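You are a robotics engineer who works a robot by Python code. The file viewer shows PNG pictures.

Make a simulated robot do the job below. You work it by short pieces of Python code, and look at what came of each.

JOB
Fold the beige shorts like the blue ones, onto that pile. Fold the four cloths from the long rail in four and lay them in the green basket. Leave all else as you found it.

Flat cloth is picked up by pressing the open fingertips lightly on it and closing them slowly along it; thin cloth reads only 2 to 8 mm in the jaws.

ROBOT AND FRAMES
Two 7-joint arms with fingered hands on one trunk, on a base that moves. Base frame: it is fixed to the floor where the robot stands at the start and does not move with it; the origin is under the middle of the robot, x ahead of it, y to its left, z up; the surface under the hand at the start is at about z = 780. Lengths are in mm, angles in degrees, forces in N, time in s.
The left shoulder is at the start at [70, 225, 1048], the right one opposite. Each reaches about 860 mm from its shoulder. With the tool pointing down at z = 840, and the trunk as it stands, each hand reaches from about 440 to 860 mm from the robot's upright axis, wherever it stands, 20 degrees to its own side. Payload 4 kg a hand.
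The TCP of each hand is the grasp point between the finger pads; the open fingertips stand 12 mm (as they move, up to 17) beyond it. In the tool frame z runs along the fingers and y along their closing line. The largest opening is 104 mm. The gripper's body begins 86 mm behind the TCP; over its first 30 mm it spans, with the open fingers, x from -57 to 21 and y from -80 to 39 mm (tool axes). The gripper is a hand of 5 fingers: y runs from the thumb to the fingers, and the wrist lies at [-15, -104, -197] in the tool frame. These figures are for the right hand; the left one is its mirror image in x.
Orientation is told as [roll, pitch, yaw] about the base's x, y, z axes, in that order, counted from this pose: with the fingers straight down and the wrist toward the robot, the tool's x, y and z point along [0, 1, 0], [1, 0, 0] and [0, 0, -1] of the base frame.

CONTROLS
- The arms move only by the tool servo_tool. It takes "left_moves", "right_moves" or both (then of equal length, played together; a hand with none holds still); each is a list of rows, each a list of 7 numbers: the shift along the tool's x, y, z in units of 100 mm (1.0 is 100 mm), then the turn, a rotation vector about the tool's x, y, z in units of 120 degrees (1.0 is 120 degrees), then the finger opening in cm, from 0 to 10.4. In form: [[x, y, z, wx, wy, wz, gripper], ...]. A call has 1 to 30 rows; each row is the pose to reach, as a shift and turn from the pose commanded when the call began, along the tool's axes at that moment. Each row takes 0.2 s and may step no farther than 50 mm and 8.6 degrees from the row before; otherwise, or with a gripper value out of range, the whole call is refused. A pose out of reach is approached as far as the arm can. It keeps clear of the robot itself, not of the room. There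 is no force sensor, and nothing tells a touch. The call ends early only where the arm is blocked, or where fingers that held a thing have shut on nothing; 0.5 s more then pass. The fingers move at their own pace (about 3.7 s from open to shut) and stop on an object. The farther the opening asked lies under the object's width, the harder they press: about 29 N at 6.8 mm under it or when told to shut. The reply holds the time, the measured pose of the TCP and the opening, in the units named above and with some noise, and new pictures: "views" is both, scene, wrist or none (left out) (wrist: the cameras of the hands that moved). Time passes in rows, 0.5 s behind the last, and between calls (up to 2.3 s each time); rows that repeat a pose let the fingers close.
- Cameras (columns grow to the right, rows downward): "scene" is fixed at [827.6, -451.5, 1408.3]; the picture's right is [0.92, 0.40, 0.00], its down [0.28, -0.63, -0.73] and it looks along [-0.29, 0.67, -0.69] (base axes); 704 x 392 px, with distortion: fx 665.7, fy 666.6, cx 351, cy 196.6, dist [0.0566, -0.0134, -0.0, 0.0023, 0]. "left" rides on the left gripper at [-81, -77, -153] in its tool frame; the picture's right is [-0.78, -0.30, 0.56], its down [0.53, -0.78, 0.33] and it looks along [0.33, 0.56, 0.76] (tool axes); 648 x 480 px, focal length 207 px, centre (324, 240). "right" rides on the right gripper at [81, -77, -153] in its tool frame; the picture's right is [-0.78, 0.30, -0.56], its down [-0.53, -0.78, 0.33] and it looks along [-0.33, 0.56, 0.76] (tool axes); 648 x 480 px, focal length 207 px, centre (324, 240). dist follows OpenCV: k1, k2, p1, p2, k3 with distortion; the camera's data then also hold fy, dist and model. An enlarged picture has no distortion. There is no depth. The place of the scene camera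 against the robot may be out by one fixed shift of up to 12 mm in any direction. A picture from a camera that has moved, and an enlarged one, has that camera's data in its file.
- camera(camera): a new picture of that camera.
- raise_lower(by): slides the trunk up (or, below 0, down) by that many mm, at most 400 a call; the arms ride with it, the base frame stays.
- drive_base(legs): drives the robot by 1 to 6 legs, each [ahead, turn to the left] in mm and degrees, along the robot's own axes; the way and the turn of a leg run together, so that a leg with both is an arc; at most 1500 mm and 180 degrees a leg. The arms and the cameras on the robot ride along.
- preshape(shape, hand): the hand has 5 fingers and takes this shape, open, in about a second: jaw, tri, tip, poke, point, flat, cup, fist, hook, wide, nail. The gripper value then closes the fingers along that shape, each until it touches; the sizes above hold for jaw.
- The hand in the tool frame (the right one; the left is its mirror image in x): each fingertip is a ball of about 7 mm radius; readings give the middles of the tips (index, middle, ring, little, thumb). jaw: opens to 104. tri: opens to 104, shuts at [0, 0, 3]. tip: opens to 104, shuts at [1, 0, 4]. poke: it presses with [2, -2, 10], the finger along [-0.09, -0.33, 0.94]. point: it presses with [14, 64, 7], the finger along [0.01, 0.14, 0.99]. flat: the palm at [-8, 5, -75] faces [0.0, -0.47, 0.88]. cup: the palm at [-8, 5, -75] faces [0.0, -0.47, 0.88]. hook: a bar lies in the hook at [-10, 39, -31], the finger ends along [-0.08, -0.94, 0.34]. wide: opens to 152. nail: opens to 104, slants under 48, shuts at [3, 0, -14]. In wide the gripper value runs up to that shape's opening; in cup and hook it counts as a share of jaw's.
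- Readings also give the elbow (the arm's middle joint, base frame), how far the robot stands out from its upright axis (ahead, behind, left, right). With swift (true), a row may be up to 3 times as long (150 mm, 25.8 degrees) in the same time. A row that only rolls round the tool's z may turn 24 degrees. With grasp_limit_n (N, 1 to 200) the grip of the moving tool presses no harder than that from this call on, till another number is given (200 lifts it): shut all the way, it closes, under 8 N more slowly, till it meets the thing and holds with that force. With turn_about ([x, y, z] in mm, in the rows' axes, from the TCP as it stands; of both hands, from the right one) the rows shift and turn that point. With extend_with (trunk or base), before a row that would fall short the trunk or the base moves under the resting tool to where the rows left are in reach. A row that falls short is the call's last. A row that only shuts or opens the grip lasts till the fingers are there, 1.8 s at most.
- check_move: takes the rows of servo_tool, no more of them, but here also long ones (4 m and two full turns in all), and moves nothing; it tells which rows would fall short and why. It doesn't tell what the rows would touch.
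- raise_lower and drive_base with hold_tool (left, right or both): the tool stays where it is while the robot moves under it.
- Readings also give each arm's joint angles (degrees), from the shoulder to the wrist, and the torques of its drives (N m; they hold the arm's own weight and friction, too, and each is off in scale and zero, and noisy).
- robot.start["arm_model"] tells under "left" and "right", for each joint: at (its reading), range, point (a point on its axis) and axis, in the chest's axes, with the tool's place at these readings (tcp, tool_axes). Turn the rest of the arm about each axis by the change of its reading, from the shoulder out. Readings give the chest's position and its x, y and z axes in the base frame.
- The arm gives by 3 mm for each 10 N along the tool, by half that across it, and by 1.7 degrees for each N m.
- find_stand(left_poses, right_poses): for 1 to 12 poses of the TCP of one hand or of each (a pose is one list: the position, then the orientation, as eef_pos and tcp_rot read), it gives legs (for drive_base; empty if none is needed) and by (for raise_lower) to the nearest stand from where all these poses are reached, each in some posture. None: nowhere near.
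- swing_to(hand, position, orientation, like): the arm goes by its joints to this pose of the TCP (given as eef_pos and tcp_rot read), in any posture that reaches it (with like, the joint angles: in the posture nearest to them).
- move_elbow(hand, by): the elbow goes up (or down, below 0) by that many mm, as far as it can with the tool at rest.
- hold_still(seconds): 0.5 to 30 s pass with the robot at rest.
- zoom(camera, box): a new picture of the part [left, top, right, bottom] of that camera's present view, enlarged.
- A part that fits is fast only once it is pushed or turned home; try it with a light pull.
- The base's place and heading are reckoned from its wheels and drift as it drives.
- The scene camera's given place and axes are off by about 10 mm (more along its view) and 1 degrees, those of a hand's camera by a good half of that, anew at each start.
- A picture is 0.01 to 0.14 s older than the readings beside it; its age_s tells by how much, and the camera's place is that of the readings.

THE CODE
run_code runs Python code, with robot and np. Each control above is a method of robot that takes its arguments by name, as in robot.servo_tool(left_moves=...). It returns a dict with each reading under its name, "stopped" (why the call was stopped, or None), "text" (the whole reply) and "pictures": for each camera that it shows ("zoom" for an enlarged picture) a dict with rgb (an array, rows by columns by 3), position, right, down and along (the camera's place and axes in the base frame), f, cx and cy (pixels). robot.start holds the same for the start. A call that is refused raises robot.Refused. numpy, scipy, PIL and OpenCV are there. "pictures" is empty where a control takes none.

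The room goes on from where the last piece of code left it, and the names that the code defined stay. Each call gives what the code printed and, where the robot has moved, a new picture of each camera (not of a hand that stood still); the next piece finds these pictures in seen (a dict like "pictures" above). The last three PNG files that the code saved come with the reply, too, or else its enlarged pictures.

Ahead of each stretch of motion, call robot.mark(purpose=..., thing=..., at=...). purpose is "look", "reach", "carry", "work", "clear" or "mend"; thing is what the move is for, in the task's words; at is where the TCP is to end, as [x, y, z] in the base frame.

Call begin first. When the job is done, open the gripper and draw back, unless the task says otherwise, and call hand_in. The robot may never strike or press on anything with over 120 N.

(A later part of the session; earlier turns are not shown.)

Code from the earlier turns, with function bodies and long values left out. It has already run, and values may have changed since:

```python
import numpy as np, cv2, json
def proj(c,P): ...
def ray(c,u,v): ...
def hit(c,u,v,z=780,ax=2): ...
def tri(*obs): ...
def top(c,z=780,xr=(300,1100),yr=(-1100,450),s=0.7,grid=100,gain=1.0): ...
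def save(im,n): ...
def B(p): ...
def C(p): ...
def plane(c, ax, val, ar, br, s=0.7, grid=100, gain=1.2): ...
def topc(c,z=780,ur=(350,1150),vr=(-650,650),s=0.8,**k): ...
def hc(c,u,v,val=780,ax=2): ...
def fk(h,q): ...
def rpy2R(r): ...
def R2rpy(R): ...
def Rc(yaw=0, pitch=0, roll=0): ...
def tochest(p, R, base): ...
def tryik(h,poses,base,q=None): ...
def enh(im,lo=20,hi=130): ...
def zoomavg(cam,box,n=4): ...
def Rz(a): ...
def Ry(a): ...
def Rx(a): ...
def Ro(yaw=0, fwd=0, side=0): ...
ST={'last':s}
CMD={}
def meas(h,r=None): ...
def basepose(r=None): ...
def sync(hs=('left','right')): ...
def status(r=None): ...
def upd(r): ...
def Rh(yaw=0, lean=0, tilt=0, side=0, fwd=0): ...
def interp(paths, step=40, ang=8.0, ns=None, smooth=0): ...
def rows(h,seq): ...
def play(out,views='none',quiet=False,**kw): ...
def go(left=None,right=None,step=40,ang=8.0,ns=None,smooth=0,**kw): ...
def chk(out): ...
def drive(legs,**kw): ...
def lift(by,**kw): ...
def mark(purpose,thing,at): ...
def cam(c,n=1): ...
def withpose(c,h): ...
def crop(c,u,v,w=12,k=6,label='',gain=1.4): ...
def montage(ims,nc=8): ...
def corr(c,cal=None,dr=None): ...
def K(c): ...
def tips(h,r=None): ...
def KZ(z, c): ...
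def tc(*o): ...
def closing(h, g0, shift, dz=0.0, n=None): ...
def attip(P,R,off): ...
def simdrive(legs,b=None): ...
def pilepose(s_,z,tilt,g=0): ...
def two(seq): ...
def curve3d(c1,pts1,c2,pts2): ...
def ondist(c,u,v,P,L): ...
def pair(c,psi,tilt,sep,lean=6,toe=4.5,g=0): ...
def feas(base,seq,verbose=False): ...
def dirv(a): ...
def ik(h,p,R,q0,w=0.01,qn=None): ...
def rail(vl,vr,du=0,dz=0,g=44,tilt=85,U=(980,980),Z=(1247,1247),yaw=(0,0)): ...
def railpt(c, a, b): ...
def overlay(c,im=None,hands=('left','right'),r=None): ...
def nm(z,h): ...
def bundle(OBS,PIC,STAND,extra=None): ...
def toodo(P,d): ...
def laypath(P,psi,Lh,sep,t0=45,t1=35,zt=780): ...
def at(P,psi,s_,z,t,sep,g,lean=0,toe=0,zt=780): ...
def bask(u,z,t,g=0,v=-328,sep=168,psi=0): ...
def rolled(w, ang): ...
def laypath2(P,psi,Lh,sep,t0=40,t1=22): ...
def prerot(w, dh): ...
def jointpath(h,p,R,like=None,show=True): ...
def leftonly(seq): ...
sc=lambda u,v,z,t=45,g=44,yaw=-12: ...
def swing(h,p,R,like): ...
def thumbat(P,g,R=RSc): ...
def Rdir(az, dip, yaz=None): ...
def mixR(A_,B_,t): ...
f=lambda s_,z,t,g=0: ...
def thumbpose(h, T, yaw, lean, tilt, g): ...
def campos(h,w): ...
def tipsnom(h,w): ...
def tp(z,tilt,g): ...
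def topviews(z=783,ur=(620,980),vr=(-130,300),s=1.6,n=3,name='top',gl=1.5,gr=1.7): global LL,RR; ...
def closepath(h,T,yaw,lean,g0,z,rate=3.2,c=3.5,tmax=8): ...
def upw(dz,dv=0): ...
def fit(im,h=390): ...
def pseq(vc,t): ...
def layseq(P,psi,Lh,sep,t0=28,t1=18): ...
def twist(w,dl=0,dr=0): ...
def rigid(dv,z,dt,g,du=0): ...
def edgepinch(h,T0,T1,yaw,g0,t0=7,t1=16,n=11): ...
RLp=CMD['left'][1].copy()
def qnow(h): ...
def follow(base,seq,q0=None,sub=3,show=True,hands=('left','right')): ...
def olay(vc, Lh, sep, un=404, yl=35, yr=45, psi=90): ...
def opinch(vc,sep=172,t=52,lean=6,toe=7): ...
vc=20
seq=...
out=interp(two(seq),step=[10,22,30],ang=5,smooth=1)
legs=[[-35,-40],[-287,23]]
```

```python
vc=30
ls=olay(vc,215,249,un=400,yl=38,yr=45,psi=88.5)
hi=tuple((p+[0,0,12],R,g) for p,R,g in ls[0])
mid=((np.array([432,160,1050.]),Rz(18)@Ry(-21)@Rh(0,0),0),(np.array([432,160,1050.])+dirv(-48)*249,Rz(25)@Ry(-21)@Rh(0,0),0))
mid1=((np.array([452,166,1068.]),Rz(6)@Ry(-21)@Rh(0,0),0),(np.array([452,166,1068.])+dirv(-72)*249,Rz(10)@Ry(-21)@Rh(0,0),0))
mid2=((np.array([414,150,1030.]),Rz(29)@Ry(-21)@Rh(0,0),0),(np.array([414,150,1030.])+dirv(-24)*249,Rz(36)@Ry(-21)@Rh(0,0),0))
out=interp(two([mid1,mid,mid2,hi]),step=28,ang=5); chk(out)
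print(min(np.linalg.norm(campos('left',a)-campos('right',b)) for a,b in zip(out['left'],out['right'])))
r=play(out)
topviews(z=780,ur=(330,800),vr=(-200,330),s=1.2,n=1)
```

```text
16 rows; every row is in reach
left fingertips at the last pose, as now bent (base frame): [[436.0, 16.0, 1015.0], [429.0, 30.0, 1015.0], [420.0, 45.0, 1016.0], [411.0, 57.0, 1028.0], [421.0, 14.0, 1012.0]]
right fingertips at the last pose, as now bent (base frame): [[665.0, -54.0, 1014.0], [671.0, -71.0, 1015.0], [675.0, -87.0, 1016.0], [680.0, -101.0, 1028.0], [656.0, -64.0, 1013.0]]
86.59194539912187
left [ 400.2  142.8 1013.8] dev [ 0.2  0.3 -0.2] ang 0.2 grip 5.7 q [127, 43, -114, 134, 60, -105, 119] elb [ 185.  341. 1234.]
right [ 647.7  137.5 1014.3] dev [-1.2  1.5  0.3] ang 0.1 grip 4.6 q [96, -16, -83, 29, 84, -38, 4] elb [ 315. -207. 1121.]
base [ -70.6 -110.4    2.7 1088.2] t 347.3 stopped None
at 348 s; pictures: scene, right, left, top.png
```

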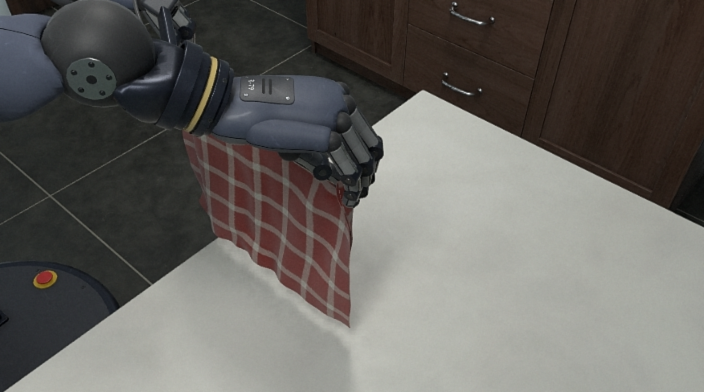

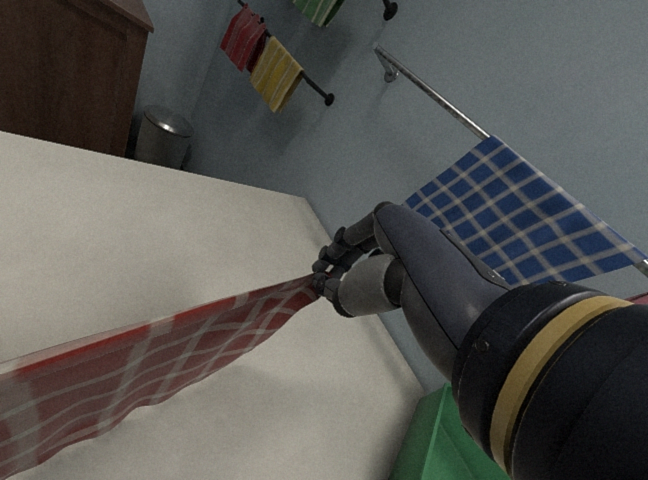

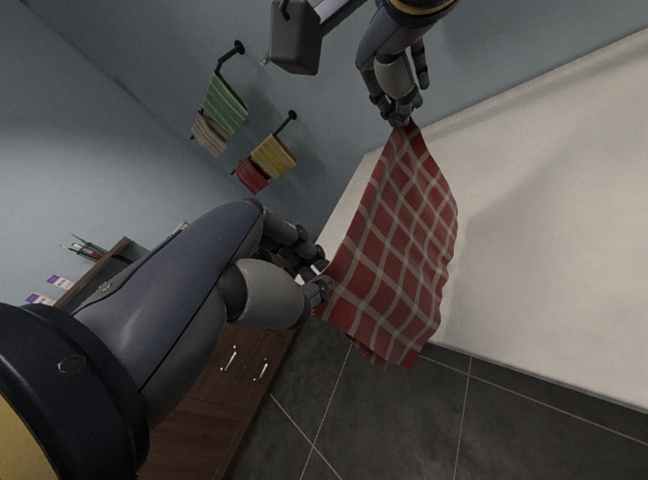

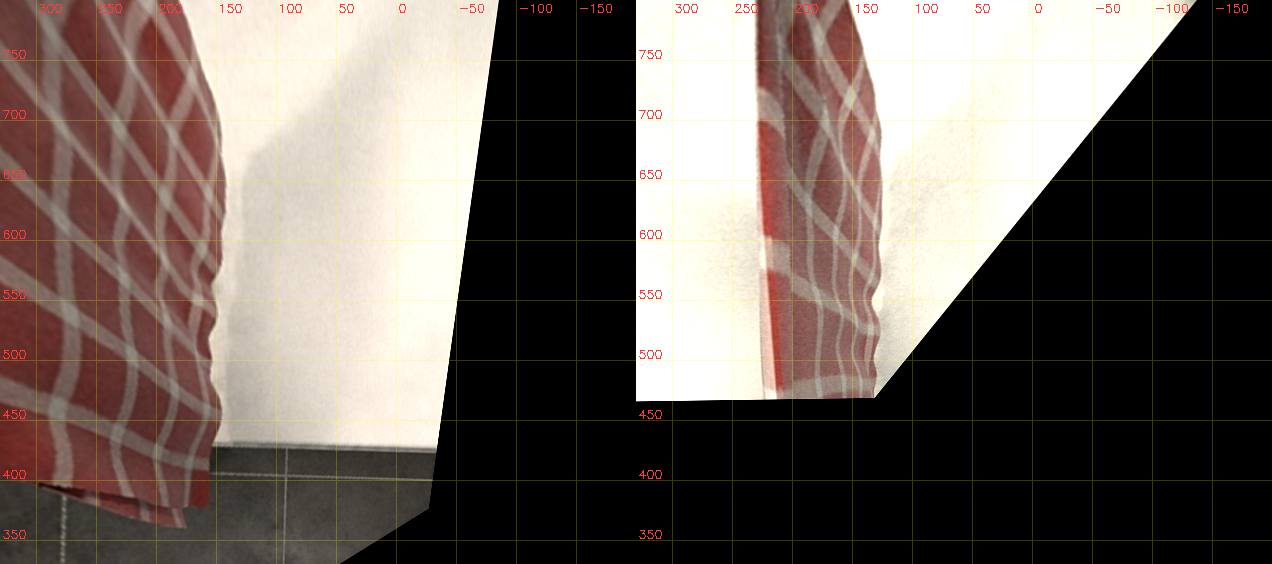

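```python
za=zoomavg('left',[340,310,500,420],3); ZA=KZ(za,LL)
save(enh(za['rgb'],0,170),'zz')
print(C(K(LL)['position']).round(0))
vc=22
ls=olay(vc,215,249,un=412,yl=38,yr=45,psi=88.5)
out=interp(two(ls[1:]),step=[10,10,18,18,10],ang=5); chk(out)
```

```text
[ 353.    4. 1122.]
25 rows; every row is in reach
left fingertips at the last pose, as now bent (base frame): [[386.0, -195.0, 799.0], [375.0, -180.0, 800.0], [366.0, -166.0, 801.0], [359.0, -154.0, 814.0], [368.0, -197.0, 800.0]]
right fingertips at the last pose, as now bent (base frame): [[612.0, -265.0, 799.0], [618.0, -281.0, 801.0], [622.0, -298.0, 802.0], [628.0, -311.0, 814.0], [603.0, -274.0, 799.0]]
at 350 s; pictures: scene, zz.png
```

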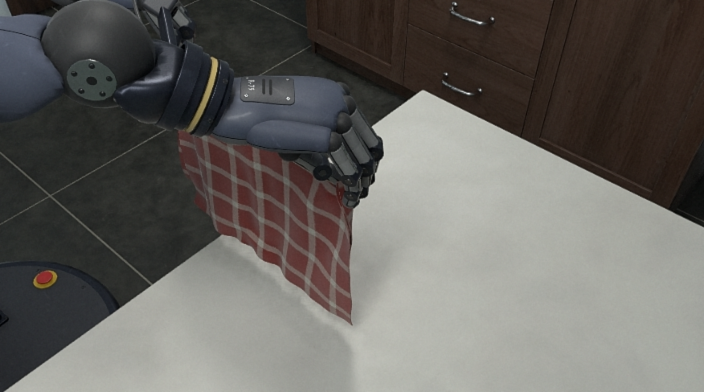

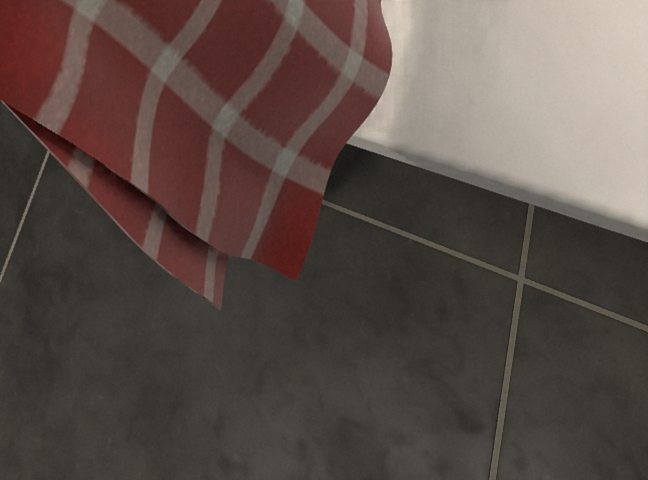

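```python
e1=hc(ZA,600,213,780); print('top edge',e1,hc(ZA,400,152,780),'bottom',hc(ZA,600,229,e1[0],0))
mark('work','red checked cloth',ls[-1][1][0])
r=play(out)
topviews(z=783,ur=(330,720),vr=(-170,230),s=1.5,n=2)
```

```text
top edge [429.4  73.1 780. ] [430.1 130.  780. ] bottom [429.4  77.2 758.2]
left [412.5 -74.8 800.6] dev [ 0.5 -0.3  0.6] ang 0.3 grip 5.5 q [95, -1, -118, 105, 56, -105, 145] elb [ 320.  111. 1111.]
right [660.7 -79.9 801.9] dev [-0.2  1.1  1.9] ang 0.3 grip 4.6 q [78, 17, -91, 57, 86, -26, -4] elb [ 326. -396. 1020.]
base [ -70.6 -110.4    2.7 1090.1] t 355.5 stopped None
at 356 s; pictures: scene, right, left, top.png
```

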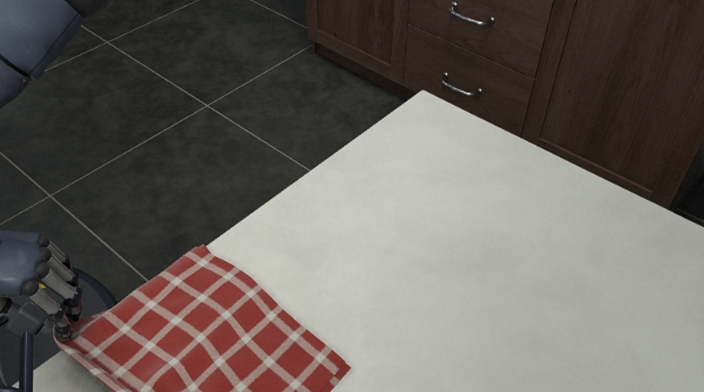

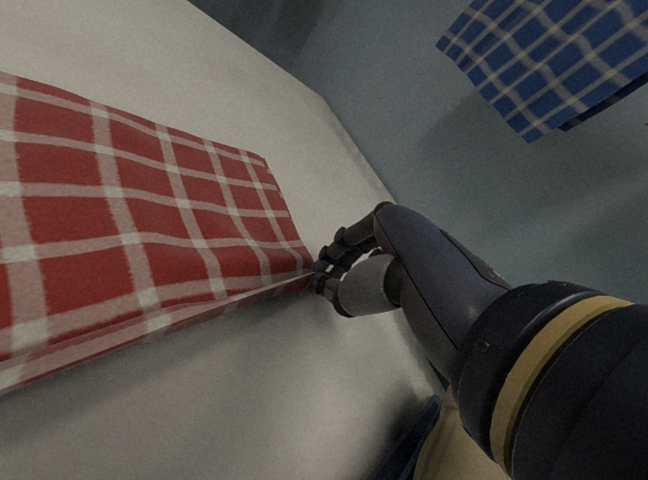

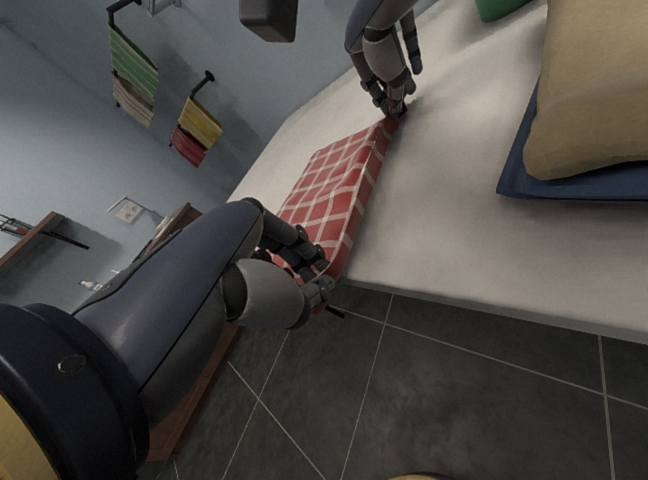

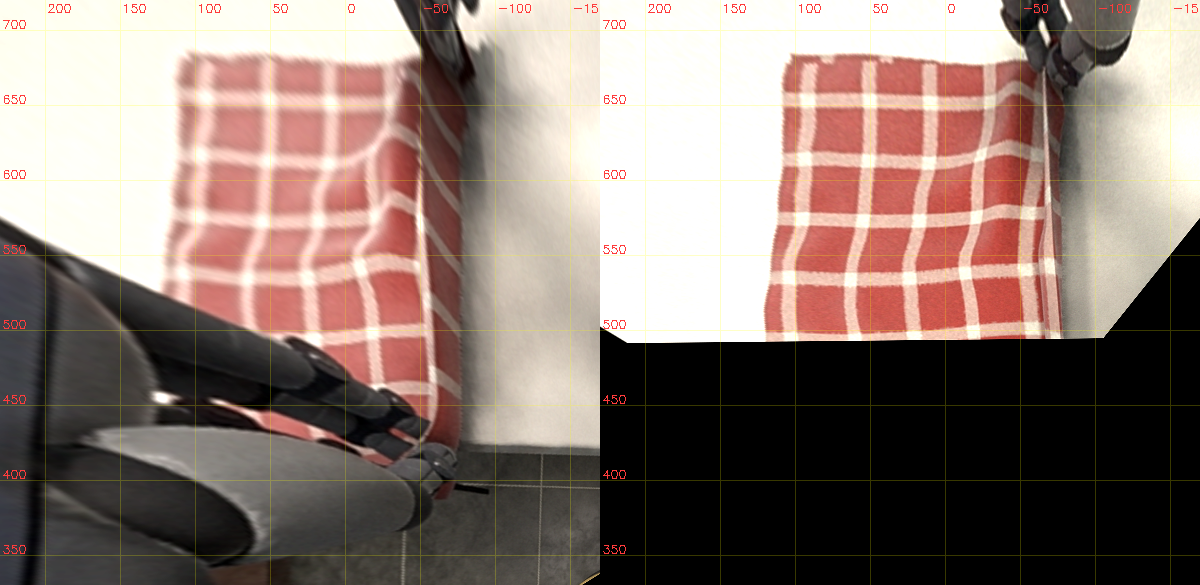

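```python
def release_side(dv=-28,g=34):
    o=[[],[],[]]
    for h in ('left','right'):
        p,R,_=CMD[h]; y=R[:,1].copy(); y[2]=0; y/=np.linalg.norm(y)
        p1=p-y*(g-6)/2+[0,0,0]                     # fingers still, thumb away
        R2=Rz(0)@R
        o[0].append((p1+[0,0,-1],R,g)); o[1].append((p1+[0,dv,-2],R,g+4)); o[2].append((p1+[-4,dv-8,40],R,g+14))
    return [tuple(x) for x in o]
rel=release_side()
print([tipsnom('right',w[1]).round(0).tolist() for w in rel[:2]])
seq=rel+[(([385,0,880],Rz(18)@Ry(-28)@Rh(0,-3),60),([545,-110,885],Rz(25)@Ry(-28)@Rh(0,3),60)),
         (([360,80,865],Ry(-42)@Rh(-3,-5),70),([420,-90,870],Rz(6)@Ry(-42)@Rh(5,5),70)),pair([345,15,820],-1,55,178,6,7,76)]
out=interp(two(seq),step=[10,9,20,30,28,24],ang=6,ns=[7,1,1,1,1,1]); chk(out)
print(min(np.linalg.norm(campos('left',a)-campos('right',b)) for a,b in zip(out['left'],out['right'])))
q=follow(basepose(),seq)
```

```text
[[[664.0, -69.0, 802.0], [676.0, -81.0, 802.0], [687.0, -94.0, 806.0], [635.0, -107.0, 790.0]], [[665.0, -96.0, 802.0], [678.0, -108.0, 801.0], [689.0, -121.0, 805.0], [633.0, -136.0, 788.0]]]
28 rows; left hand would fall short: row 22, 23, 24, 25, 26, 27, 28 (row 22: joint 4 at its end (1 is at the shoulder); short by 18.0 mm and 5.0 degrees; another posture of the arm reaches the last pose; with extend_with the robot looks for a place from which the rows are in reach)
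left fingertips at the last pose, as now bent (base frame): [[369.0, -15.0, 828.0], [373.0, 2.0, 826.0], [377.0, 19.0, 825.0], [375.0, 35.0, 835.0], [359.0, -5.0, 818.0]]
right fingertips at the last pose, as now bent (base frame): [[315.0, -169.0, 825.0], [309.0, -185.0, 825.0], [303.0, -201.0, 824.0], [292.0, -213.0, 834.0], [305.0, -171.0, 817.0]]
68.41027114790882
l [401, -83, 799] e0 m16/j6 [101, -6, -124, 105, 63, -99, 150] elb [313, 82, 1142]
l [401, -111, 798] e0 m13/j2 [100, -10, -122, 101, 64, -100, 149] elb [311, 58, 1135]
l [397, -119, 840] e0 m12/j2 [108, -11, -120, 102, 71, -98, 148] elb [300, 50, 1178]
l [385, 0, 880] e0 m7/j4 [113, 12, -130, 137, 38, -101, 148] elb [290, 184, 1208]
l [360, 80, 865] e23 m1/j4 [9, 59, -49, 143, -35, -59, 82] elb [16, 395, 913]
l [347, 104, 820] e4 m9/j4 [-7, 64, -47, 135, -70, -51, 105] elb [-31, 408, 933]
r [651, -91, 799] e0 m39/j4 [78, 20, -92, 61, 83, -26, 0] elb [323, -411, 1022]
r [651, -119, 798] e0 m41/j4 [77, 24, -91, 63, 86, -26, -4] elb [317, -432, 1020]
r [647, -127, 840] e0 m46/j4 [81, 27, -91, 68, 85, -30, -1] elb [315, -448, 1043]
r [545, -110, 885] e0 m35/j4 [63, 35, -71, 109, 20, -54, 59] elb [270, -495, 967]
r [420, -90, 870] e0 m15/j4 [45, 27, -78, 129, -26, -85, 74] elb [231, -455, 877]
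r [343, -74, 820] e0 m21/j4 [23, 21, -86, 123, -65, -86, 75] elb [140, -425, 801]
at 356 s; pictures: scene
```

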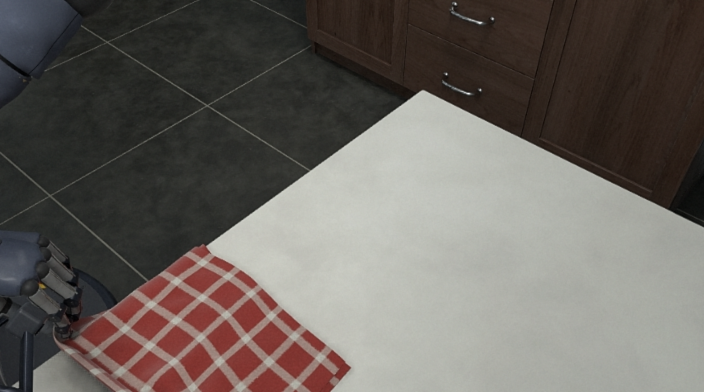

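```python
rel=release_side()
rel[1]=tuple((p+[0,0,1.5],R,g) for p,R,g in rel[1]); rel[2]=tuple((p+[8,0,-6],R,g) for p,R,g in rel[2])
seq=rel+[(([425,-20,850],Rz(20)@Ry(-28)@Rh(0,-3),60),([570,-110,865],Rz(28)@Ry(-26)@Rh(0,3),60)),
         (([415,70,845],Rz(3)@Ry(-42)@Rh(-3,-5),70),([460,-95,855],Rz(8)@Ry(-42)@Rh(5,5),70)),pair([390,15,828],-1,55,178,6,7,76)]
out=interp(two(seq),step=[10,9,20,30,28,24],ang=6,ns=[7,1,1,1,1,1]); chk(out)
print(min(np.linalg.norm(campos('left',a)-campos('right',b)) for a,b in zip(out['left'],out['right'])))
print('lowest thumb over table',min(tipsnom(h,w)[3,2] for h in out for w in out[h][12:] if tipsnom(h,w)[3,0]>375))
q=follow(basepose(),seq,hands=('left',))
```

```text
26 rows; every row is in reach
left fingertips at the last pose, as now bent (base frame): [[412.0, -29.0, 836.0], [416.0, -12.0, 834.0], [420.0, 5.0, 833.0], [418.0, 22.0, 843.0], [402.0, -19.0, 826.0]]
right fingertips at the last pose, as now bent (base frame): [[357.0, -182.0, 833.0], [352.0, -198.0, 833.0], [346.0, -215.0, 833.0], [335.0, -227.0, 842.0], [347.0, -185.0, 825.0]]
61.366663467697705
lowest thumb over table 798.2962326519278
l [401, -83, 799] e0 m16/j6 [101, -6, -124, 105, 63, -99, 150] elb [313, 82, 1142]
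l [401, -111, 800] e0 m13/j2 [100, -10, -122, 101, 65, -100, 149] elb [310, 58, 1137]
l [405, -119, 834] e0 m12/j2 [106, -11, -121, 101, 70, -98, 147] elb [303, 52, 1170]
l [425, -20, 850] e0 m16/j6 [107, 10, -129, 125, 35, -99, 144] elb [304, 173, 1171]
l [415, 70, 845] e0 m8/j4 [75, 55, -116, 136, -26, -80, 109] elb [172, 386, 1029]
l [392, 104, 828] e0 m13/j4 [64, 65, -118, 131, -59, -71, 117] elb [108, 416, 1013]
at 356 s; pictures: scene
```

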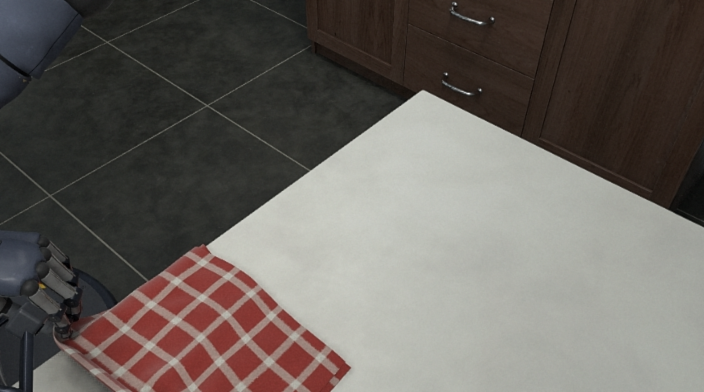

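```python
mark('reach','red checked cloth',[405,-70,780])
r=play(out)
topviews(z=783,ur=(330,720),vr=(-170,230),s=1.5,n=2)
za=zoomavg('right',[110,190,360,400],3); zb=zoomavg('left',[290,190,540,400],3)
ZA=KZ(za,RR); ZB=KZ(zb,LL)
save(np.hstack([enh(zb['rgb'],0,150),enh(za['rgb'],0,130)]),'zz')
```

```text
left [391.4 103.8 828. ] dev [-0.2 -0.2  0. ] ang 0.3 grip 77.5 q [87, 55, -146, 132, -54, -86, 126] elb [ 176.  391. 1061.]
right [388.4 -74.1 828. ] dev [-0.  -0.1  0. ] ang 0.2 grip 74.6 q [43, 22, -96, 121, -51, -94, 84] elb [ 226. -424.  855.]
base [ -70.6 -110.4    2.7 1087.4] t 361.6 stopped None
at 362 s; pictures: scene, right, left, top.png, zz.png
```

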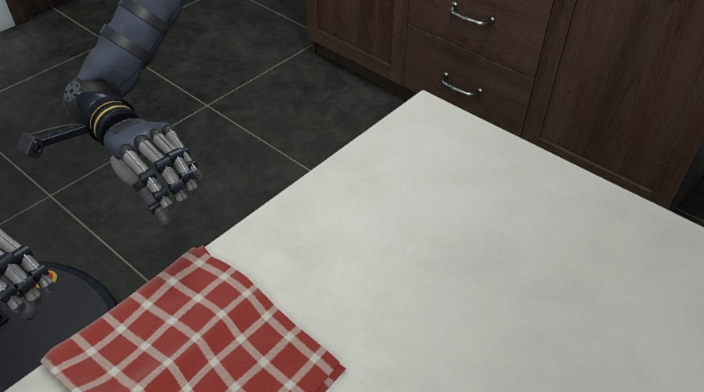

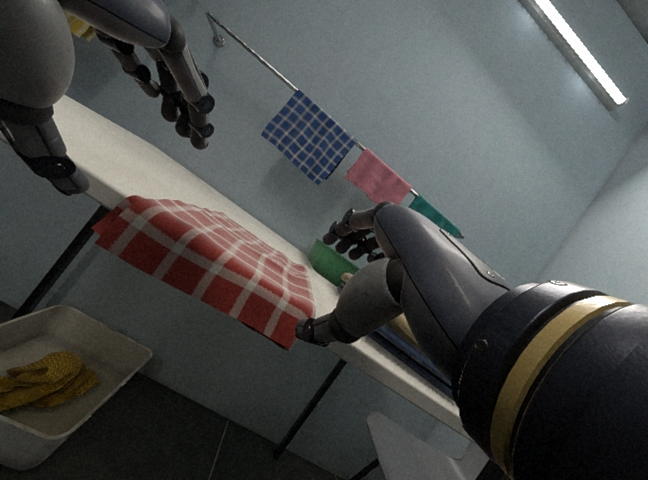

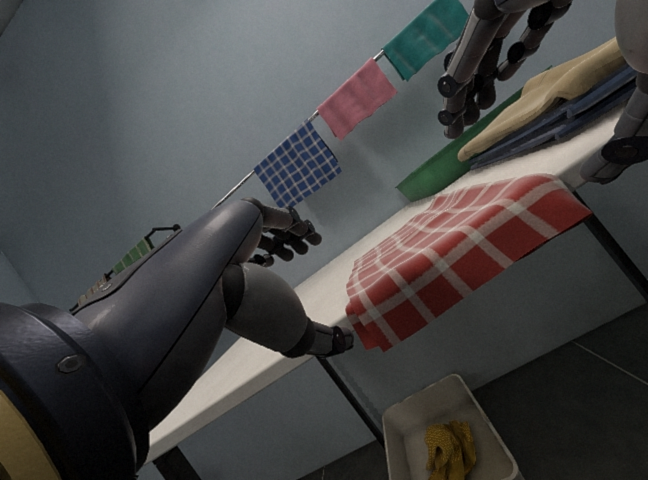

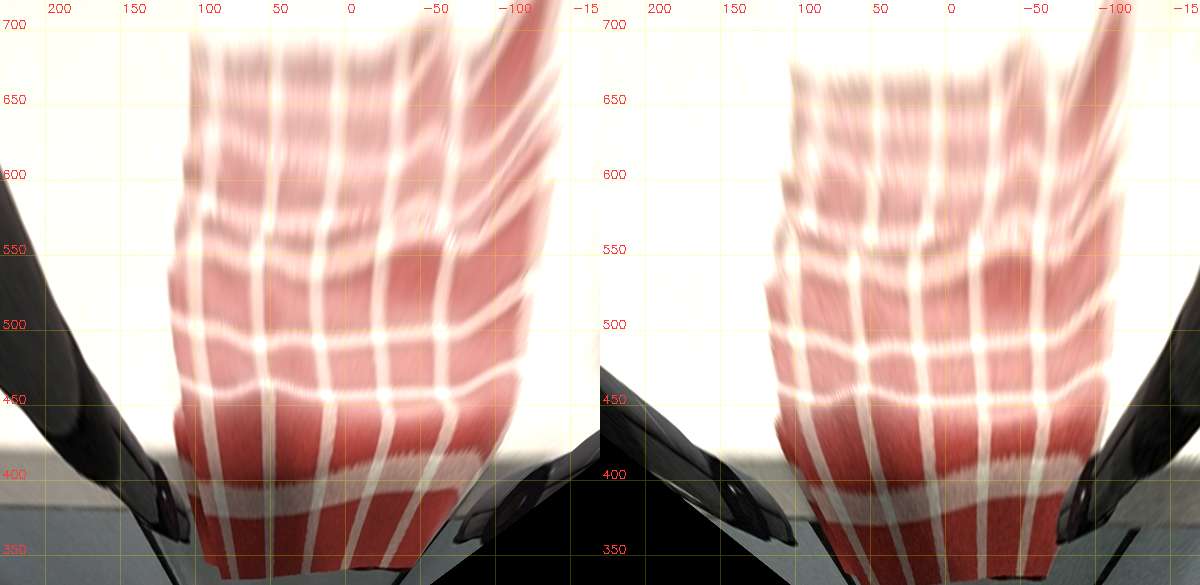

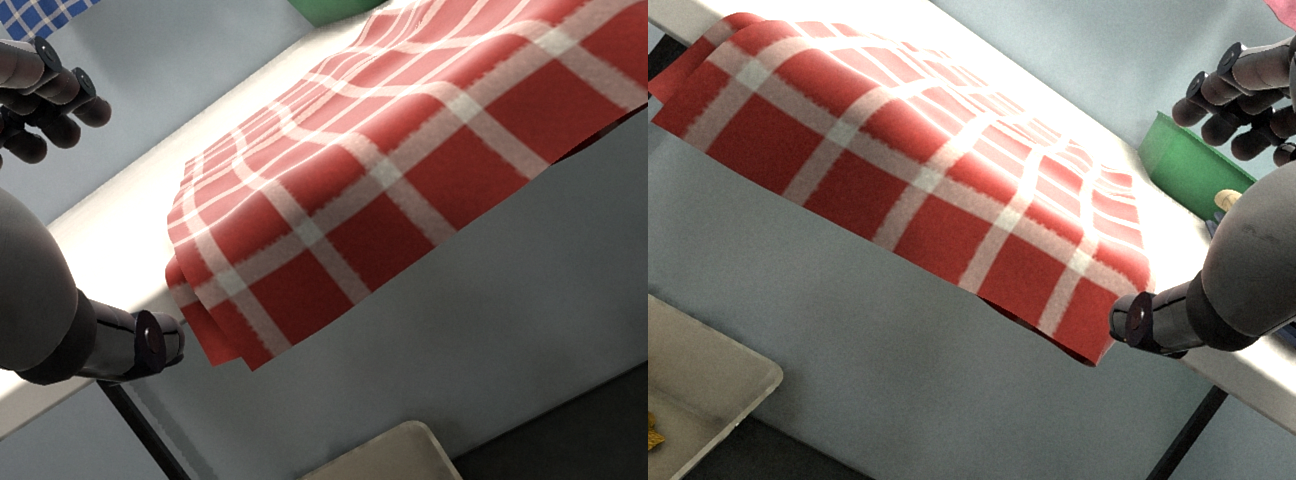

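```python
Lk,Rk=K(LL),K(RR)
print('top hem corner',tc((ZB,254,371),(ZA,2,122)),'lower hem corner',tc((ZB,214,366),(Rk,92.5,229)),'fold corner',tc((ZA,447,366),(Lk,593,213)))
for a,b in [((228,283),(103,73)),((306,230),(196,133)),((383,174),(281,178)),((464,107),(363,216)),((557,42),(433,262))]: print('cross',tc((ZB,*a),(ZA,*b)))
for a,b in [((281,353),(50,147)),((361,299),(144,200)),((446,240),(237,246)),((541,171),(318,289))]: print('edge',tc((ZB,*a),(ZA,*b)))
print('table top edge',hc(Lk,250,377,780),hc(Rk,400,385,780))
```

```text
top hem corner ([413.0, 103.0, 736.0], [0.2, 0.2]) lower hem corner ([430.0, 121.0, 737.0], [0.2, 0.2]) fold corner ([406.0, -95.0, 747.0], [0.2, 0.2])
cross ([422.0, 91.0, 768.0], [0.2, 0.2])
cross ([426.0, 51.0, 767.0], [0.6, 0.6])
cross ([426.0, 12.0, 769.0], [0.2, 0.2])
cross ([422.0, -27.0, 775.0], [0.7, 0.7])
cross ([420.0, -65.0, 776.0], [0.1, 0.1])
edge ([426.0, 91.0, 729.0], [0.3, 0.3])
edge ([423.0, 50.0, 732.0], [0.0, 0.0])
edge ([422.0, 9.0, 735.0], [0.5, 0.5])
edge ([411.0, -30.0, 744.0], [0.2, 0.2])
table top edge [436.6 257.7 780. ] [ 398.4 -221.3  780. ]
at 362 s; pictures: none, as the robot has not moved
```

```python
za=zoomavg('right',[280,260,420,365],3); zb=zoomavg('left',[520,80,648,200],3); zc=zoomavg('scene',[80,100,230,235],3)
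ZA=KZ(za,RR); ZB=KZ(zb,LL); ZC=corr(nm(zc,'scene'))
def mk(im,c,pts):
    im=im.copy()
    for P in pts:
        u,v=proj(c,B(P)); cv2.circle(im,(int(u),int(v)),4,(0,255,0),-1)
    return im
save(np.hstack([mk(enh(zb['rgb'],0,120),ZB,tips('right')),mk(enh(za['rgb'],0,100),ZA,tips('right'))]),'zz'); save(mk(enh(zc['rgb'],0,170),ZC,tips('left')),'zc')
print(tips('right').round(0).tolist())
```

```text
[[417.0, -62.0, 862.0], [419.0, -80.0, 863.0], [418.0, -95.0, 865.0], [409.0, -112.0, 872.0], [365.0, -79.0, 789.0]]
at 362 s; pictures: zz.png, zc.png
```

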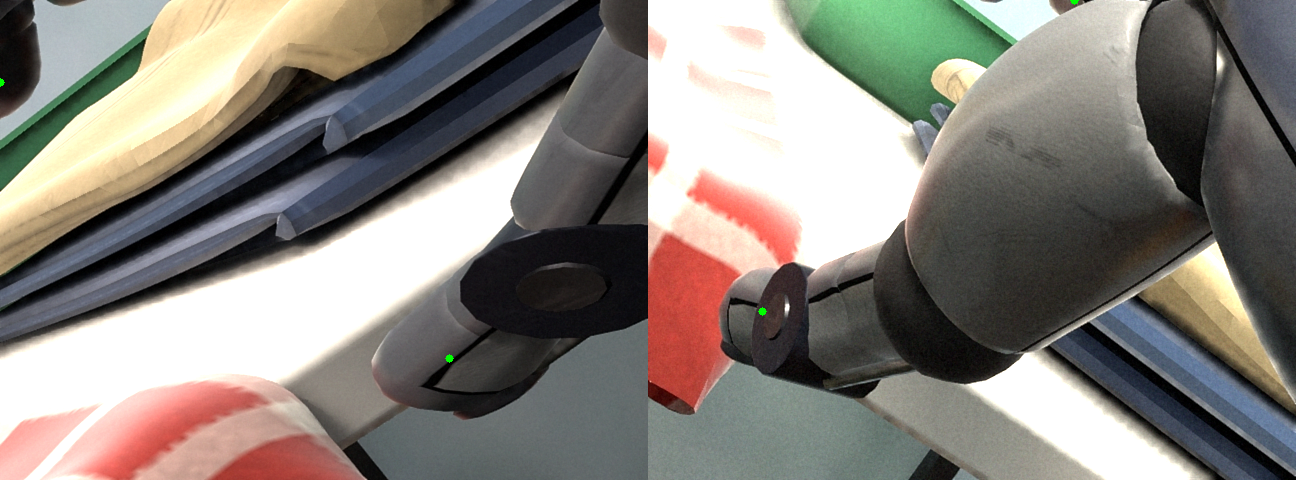

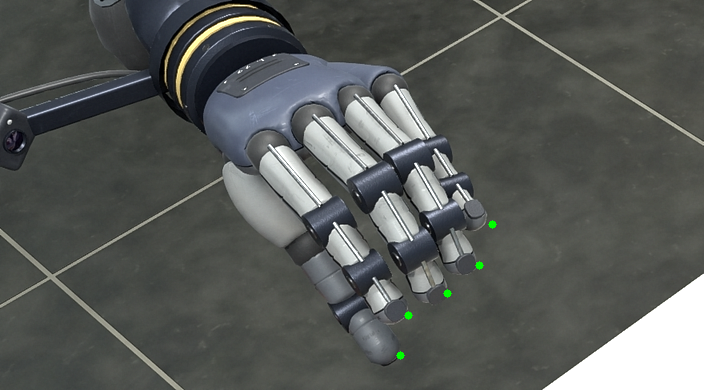

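```python
p,R,g=meas('right')
hub=np.array(tc((ZB,562,285),(ZA,130,315))[0]); seam=np.array(tc((ZB,627,155),(ZA,188,288))[0]); nail=np.array(tc((ZB,425,386),(ZA,83,300))[0])
for n,P in [('hub',hub),('seam',seam),('nail',nail),('tip',tips('right')[4])]: print(n,P.round(0),(R.T@(P-p)).round(0))
```

```text
hub [343. -73. 798.] [  9. -50. -19.]
seam [331. -72. 811.] [ 11. -46. -36.]
nail [362. -72. 789.] [  7. -47.   2.]
tip [365. -79. 789.] [  0. -46.   3.]
at 362 s; pictures: none, as the robot has not moved
```

```python
def thumbw(h,T,tilt,g,lean=7,toe=7,psi=-1):
    s=-1 if h=='left' else 1
    R=Rz(psi)@Ry(-tilt)@Rh(s*toe,s*lean); return (attip(T,R,[0,-(max(g,4)/2+7.5),2.5]),R,g)
def scoop(vl,vr,tilt=88,ue=429,zl=729,zr=745,lean=7,toe=7):
    # thumb paths: under the flap's edge, up and out, then shut
    def one(h,v,ze,uf):
        pts=[((ue-45,ze+10),76),((ue-28,ze-13),74),((uf+19,ze-13),74),((uf+19,min(ze+3,741)),62),((min(ue-5,uf+3),745),48),((ue-22,757),32),((ue-30,772),14),((ue-31,775),4),((ue-31,775),0)]
        return [thumbw(h,[u,v,z],tilt,g,lean,toe) for (u,z),g in pts]
    return list(zip(one('left',vl,zl,427),one('right',vr,zr,412)))
for t in (88,80):
    sq=scoop(88,-75,t)
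    out=interp(two(sq),step=[22,14,14,6,7,7,6,4,4],ang=7); chk(out)
    print(min(np.linalg.norm(campos('left',a)-campos('right',b)) for a,b in zip(out['left'],out['right'])))
    q=follow(basepose(),[sq[0],sq[2],sq[-1]])
```

```text
25 rows; every row is in reach
left fingertips at the last pose, as now bent (base frame): [[404.0, -48.0, 829.0], [411.0, -33.0, 831.0], [415.0, -16.0, 834.0], [409.0, 3.0, 834.0], [406.0, -30.0, 739.0]]
right fingertips at the last pose, as now bent (base frame): [[364.0, -178.0, 828.0], [360.0, -196.0, 831.0], [353.0, -211.0, 833.0], [337.0, -223.0, 834.0], [355.0, -195.0, 739.0]]
51.318856607537306
l [383, 83, 784] e0 m24/j6 [35, 49, -101, 100, -100, -91, 129] elb [107, 359, 895]
l [445, 83, 760] e0 m31/j6 [33, 43, -92, 87, -100, -84, 137] elb [119, 332, 873]
l [396, 87, 785] e0 m29/j6 [30, 49, -92, 98, -103, -86, 131] elb [91, 359, 886]
r [383, -70, 800] e0 m27/j6 [28, 19, -93, 93, -98, -88, 102] elb [164, -412, 806]
r [430, -70, 776] e0 m30/j6 [29, 16, -89, 82, -97, -85, 110] elb [170, -397, 806]
r [396, -74, 785] e0 m30/j6 [26, 18, -89, 89, -100, -85, 106] elb [153, -410, 800]
24 rows; every row is in reach
left fingertips at the last pose, as now bent (base frame): [[411.0, -50.0, 828.0], [419.0, -35.0, 830.0], [423.0, -18.0, 833.0], [417.0, 0.0, 835.0], [402.0, -29.0, 740.0]]
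right fingertips at the last pose, as now bent (base frame): [[371.0, -181.0, 828.0], [367.0, -198.0, 829.0], [361.0, -213.0, 832.0], [345.0, -226.0, 835.0], [350.0, -193.0, 739.0]]
51.31885660753734
l [389, 83, 784] e0 m25/j6 [44, 51, -111, 106, -89, -90, 127] elb [128, 368, 922]
l [451, 83, 760] e0 m31/j6 [44, 45, -105, 94, -87, -84, 134] elb [144, 345, 905]
l [397, 87, 785] e0 m29/j6 [40, 52, -105, 106, -91, -86, 128] elb [114, 371, 917]
r [389, -70, 800] e0 m28/j6 [31, 20, -95, 99, -87, -87, 98] elb [176, -418, 815]
r [436, -70, 776] e0 m31/j6 [33, 18, -92, 89, -86, -84, 106] elb [185, -407, 818]
r [397, -74, 785] e0 m30/j6 [29, 20, -92, 96, -89, -85, 101] elb [167, -419, 810]
at 362 s; pictures: scene
```

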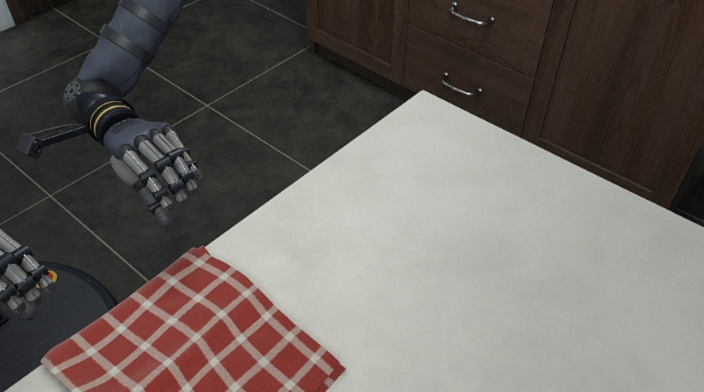

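```python
sq=scoop(88,-75,92,lean=10,toe=4)
out=interp(two(sq[:3]),step=[22,14,14],ang=7,smooth=1); chk(out)
print(min(np.linalg.norm(campos('left',a)-campos('right',b)) for a,b in zip(out['left'],out['right'])),[tipsnom('left',w[0]).round(0).tolist() for w in sq[2:5]])
r=play(out)
def look2(bl=[280,200,520,400],br=[130,200,370,400],n=2,hl=150,hr=130):
    global LL,RR,ZA,ZB
    LL=withpose(cam('left',1),'left'); RR=withpose(cam('right',1),'right')
    za=zoomavg('right',br,n); zb=zoomavg('left',bl,n); ZA=KZ(za,RR); ZB=KZ(zb,LL)
    save(np.hstack([enh(zb['rgb'],0,hl),enh(za['rgb'],0,hr)]),'zz')
look2([280,90,648,400],[0,110,368,420])
for h in ('left','right'): print(h,tips(h).round(0).tolist())
```

```text
13 rows; every row is in reach
left fingertips at the last pose, as now bent (base frame): [[445.0, -60.0, 805.0], [453.0, -45.0, 807.0], [457.0, -28.0, 809.0], [453.0, -10.0, 808.0], [452.0, -49.0, 715.0]]
right fingertips at the last pose, as now bent (base frame): [[390.0, -187.0, 821.0], [387.0, -205.0, 822.0], [381.0, -220.0, 823.0], [366.0, -233.0, 823.0], [389.0, -201.0, 731.0]]
64.22900644428915 [[[443.0, 76.0, 804.0], [446.0, 92.0, 806.0], [446.0, 110.0, 807.0], [446.0, 88.0, 716.0]], [[443.0, 77.0, 808.0], [447.0, 93.0, 810.0], [446.0, 111.0, 811.0], [446.0, 88.0, 732.0]], [[422.0, 78.0, 807.0], [425.0, 94.0, 809.0], [425.0, 112.0, 810.0], [424.0, 88.0, 745.0]]]
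left [441.8  86.  761. ] dev [-0.2  0.6  0.7] ang 0.3 grip 75.5 q [44, 40, -109, 82, -94, -97, 142] elb [159. 322. 890.]
right [427.6 -72.1 776.2] dev [ 0.6  0.1 -0.1] ang 0.4 grip 73.2 q [39, 15, -104, 79, -91, -96, 116] elb [ 211. -390.  832.]
base [ -70.6 -110.4    2.7 1087.5] t 364.6 stopped None
left [[443.0, 77.0, 805.0], [446.0, 93.0, 806.0], [446.0, 110.0, 807.0], [436.0, 127.0, 805.0], [446.0, 89.0, 716.0]]
right [[429.0, -62.0, 820.0], [432.0, -78.0, 821.0], [430.0, -95.0, 823.0], [422.0, -112.0, 822.0], [432.0, -75.0, 731.0]]
at 365 s; pictures: scene, right, left, zz.png
```

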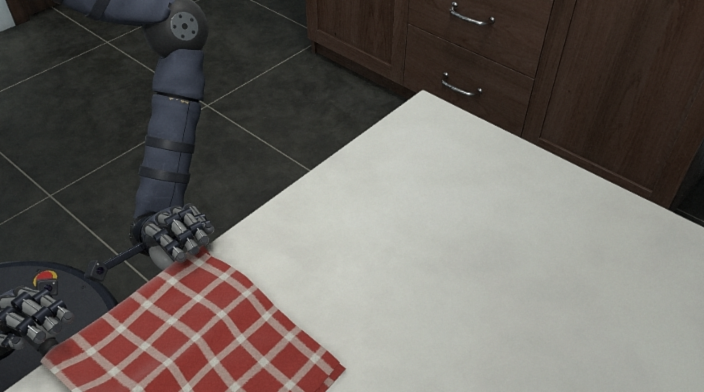

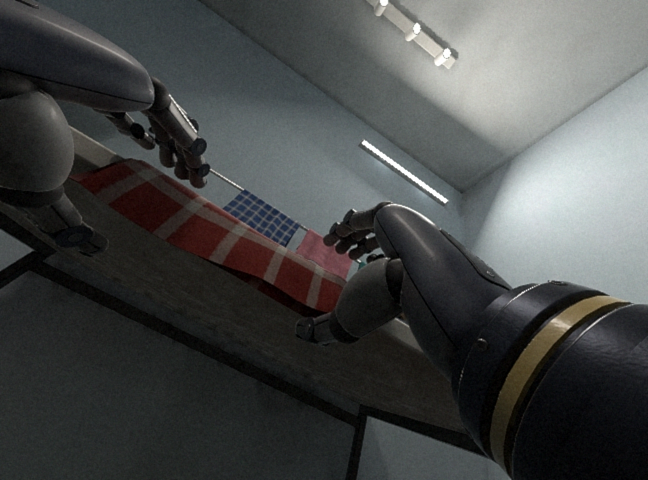

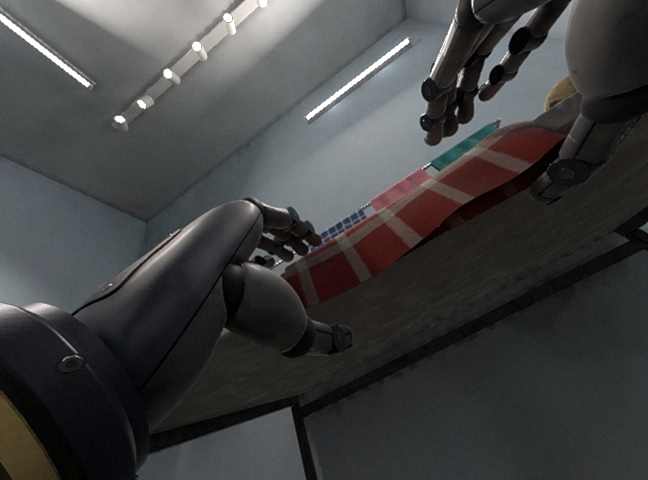

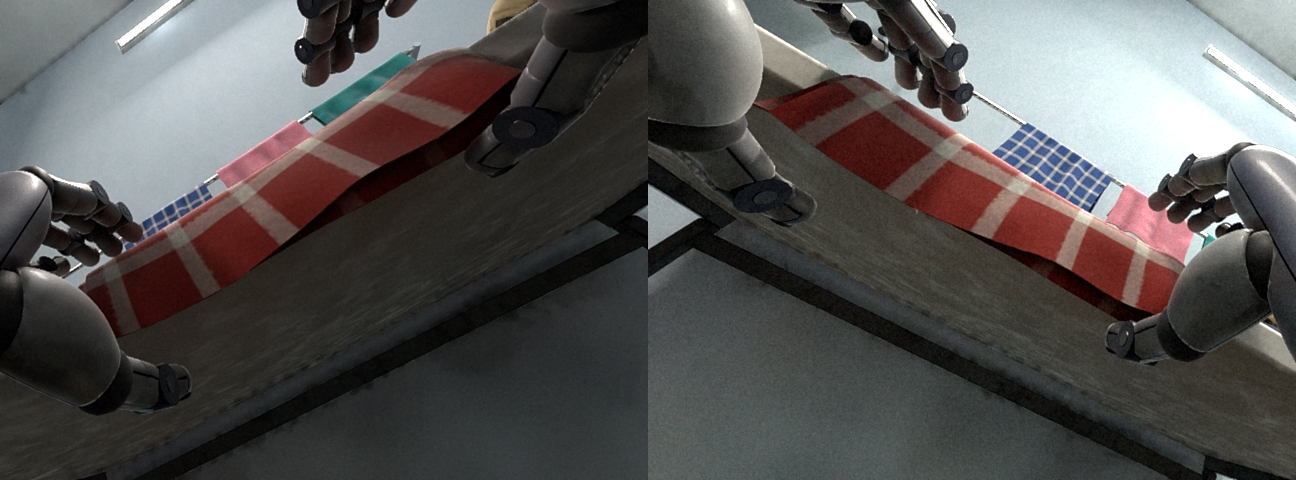

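```python
for n,a,b in [('91',(130,333),(160,140)),('50',(207,293),(245,195)),('9',(287,240),(333,233)),('-30',(372,170),(412,266)),('-65',(440,124),(483,305)),('low-30',(352,207),(392,277))]: print(n,tc((ZB,*a),(ZA,*b)))
za=zoomavg('right',[220,260,360,350],5); zb=zoomavg('left',[450,110,600,230],5); ZA=KZ(za,RR); ZB=KZ(zb,LL)
save(np.hstack([enh(zb['rgb'],0,60),enh(za['rgb'],0,50)]),'zz')
```

```text
91 ([426.0, 94.0, 738.0], [0.4, 0.4])
50 ([426.0, 52.0, 736.0], [0.7, 0.7])
9 ([423.0, 11.0, 739.0], [0.4, 0.4])
-30 ([410.0, -28.0, 740.0], [0.2, 0.2])
-65 ([428.0, -73.0, 750.0], [2.1, 2.1])
low-30 ([434.0, -23.0, 740.0], [1.5, 1.5])
at 365 s; pictures: zz.png
```

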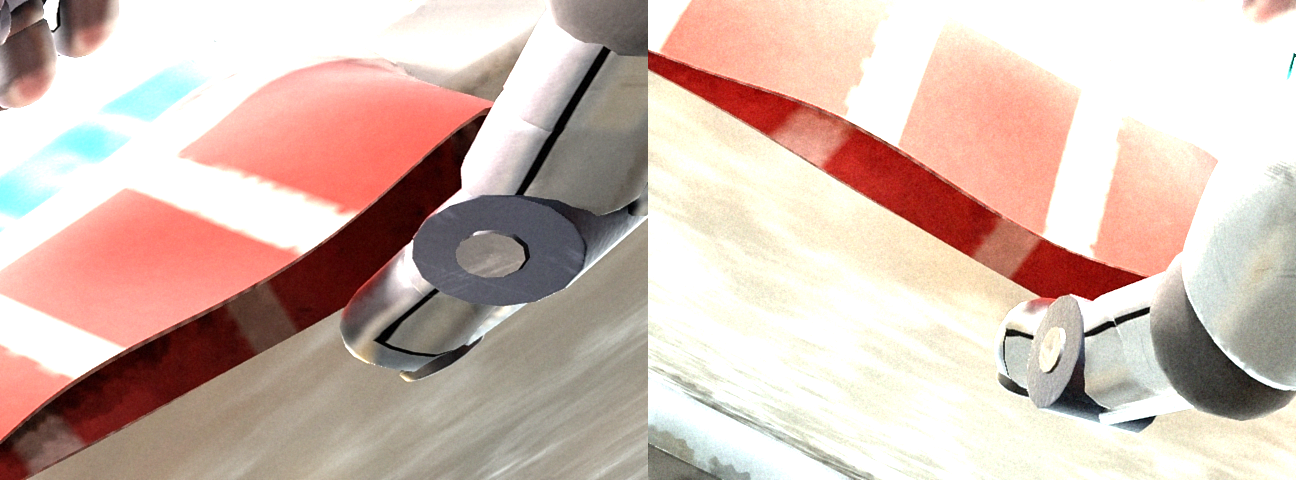

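```python
for n,a,b in [('top-65',(332,234),(418,247)),('low-65',(277,343),(342,268)),('top-30',(95,368),(225,132)),('low-30',(55,463),(145,154))]: print(n,tc((ZB,*a),(ZA,*b)))
```

```text
top-65 ([417.0, -68.0, 743.0], [0.3, 0.3])
low-65 ([434.0, -62.0, 739.0], [0.2, 0.2])
top-30 ([417.0, -30.0, 744.0], [0.2, 0.2])
low-30 ([431.0, -21.0, 739.0], [0.1, 0.1])
at 365 s; pictures: none, as the robot has not moved
```

```python
def scoop2(vl,vr,ue=429,uf=434,ze=738,tilt=92,lean=10,toe=4):
    pts=[((uf+17,ze-11),72),((uf+17,ze),62),((ue+2,745),50),((ue-16,756),34),((ue-23,770),16),((ue-24,774),4),((ue-24,774),0),((ue-24,774),0)]
    return [(thumbw('left',[u,vl,z],tilt,g,lean,toe),thumbw('right',[u,vr,z],tilt,g,lean,toe)) for (u,z),g in pts]
sq=scoop2(88,-75)
out=interp(two(sq),step=[10,6,7,7,6,4,4,4],ang=7,ns=[1,2,3,3,4,3,1,1]); chk(out)
r=play(out,grasp_limit_n=16)
look2([280,90,648,400],[0,110,368,420])
for h in ('left','right'): print(h,tips(h).round(0).tolist())
```

```text
20 rows; every row is in reach
left fingertips at the last pose, as now bent (base frame): [[408.0, -46.0, 827.0], [416.0, -31.0, 829.0], [420.0, -14.0, 831.0], [417.0, 4.0, 829.0], [415.0, -35.0, 739.0]]
right fingertips at the last pose, as now bent (base frame): [[365.0, -183.0, 827.0], [363.0, -200.0, 828.0], [357.0, -215.0, 830.0], [342.0, -228.0, 828.0], [365.0, -196.0, 739.0]]
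left [401.5  87.6 783.9] dev [-0.7 -0.3  0.5] ang 0.3 grip 0.0 q [44, 45, -111, 93, -97, -99, 136] elb [144. 346. 904.]
right [402.3 -74.8 783.9] dev [ 0.1 -0.1  0.5] ang 0.4 grip 6.0 q [38, 17, -105, 85, -92, -98, 112] elb [ 206. -400.  830.]
base [ -70.6 -110.4    2.7 1086.8] t 370.5 stopped None
left [[403.0, 80.0, 791.0], [407.0, 98.0, 789.0], [407.0, 115.0, 787.0], [398.0, 131.0, 790.0], [404.0, 86.0, 778.0]]
right [[404.0, -69.0, 792.0], [406.0, -84.0, 795.0], [407.0, -102.0, 791.0], [397.0, -118.0, 794.0], [404.0, -75.0, 780.0]]
at 371 s; pictures: scene, right, left, zz.png
```

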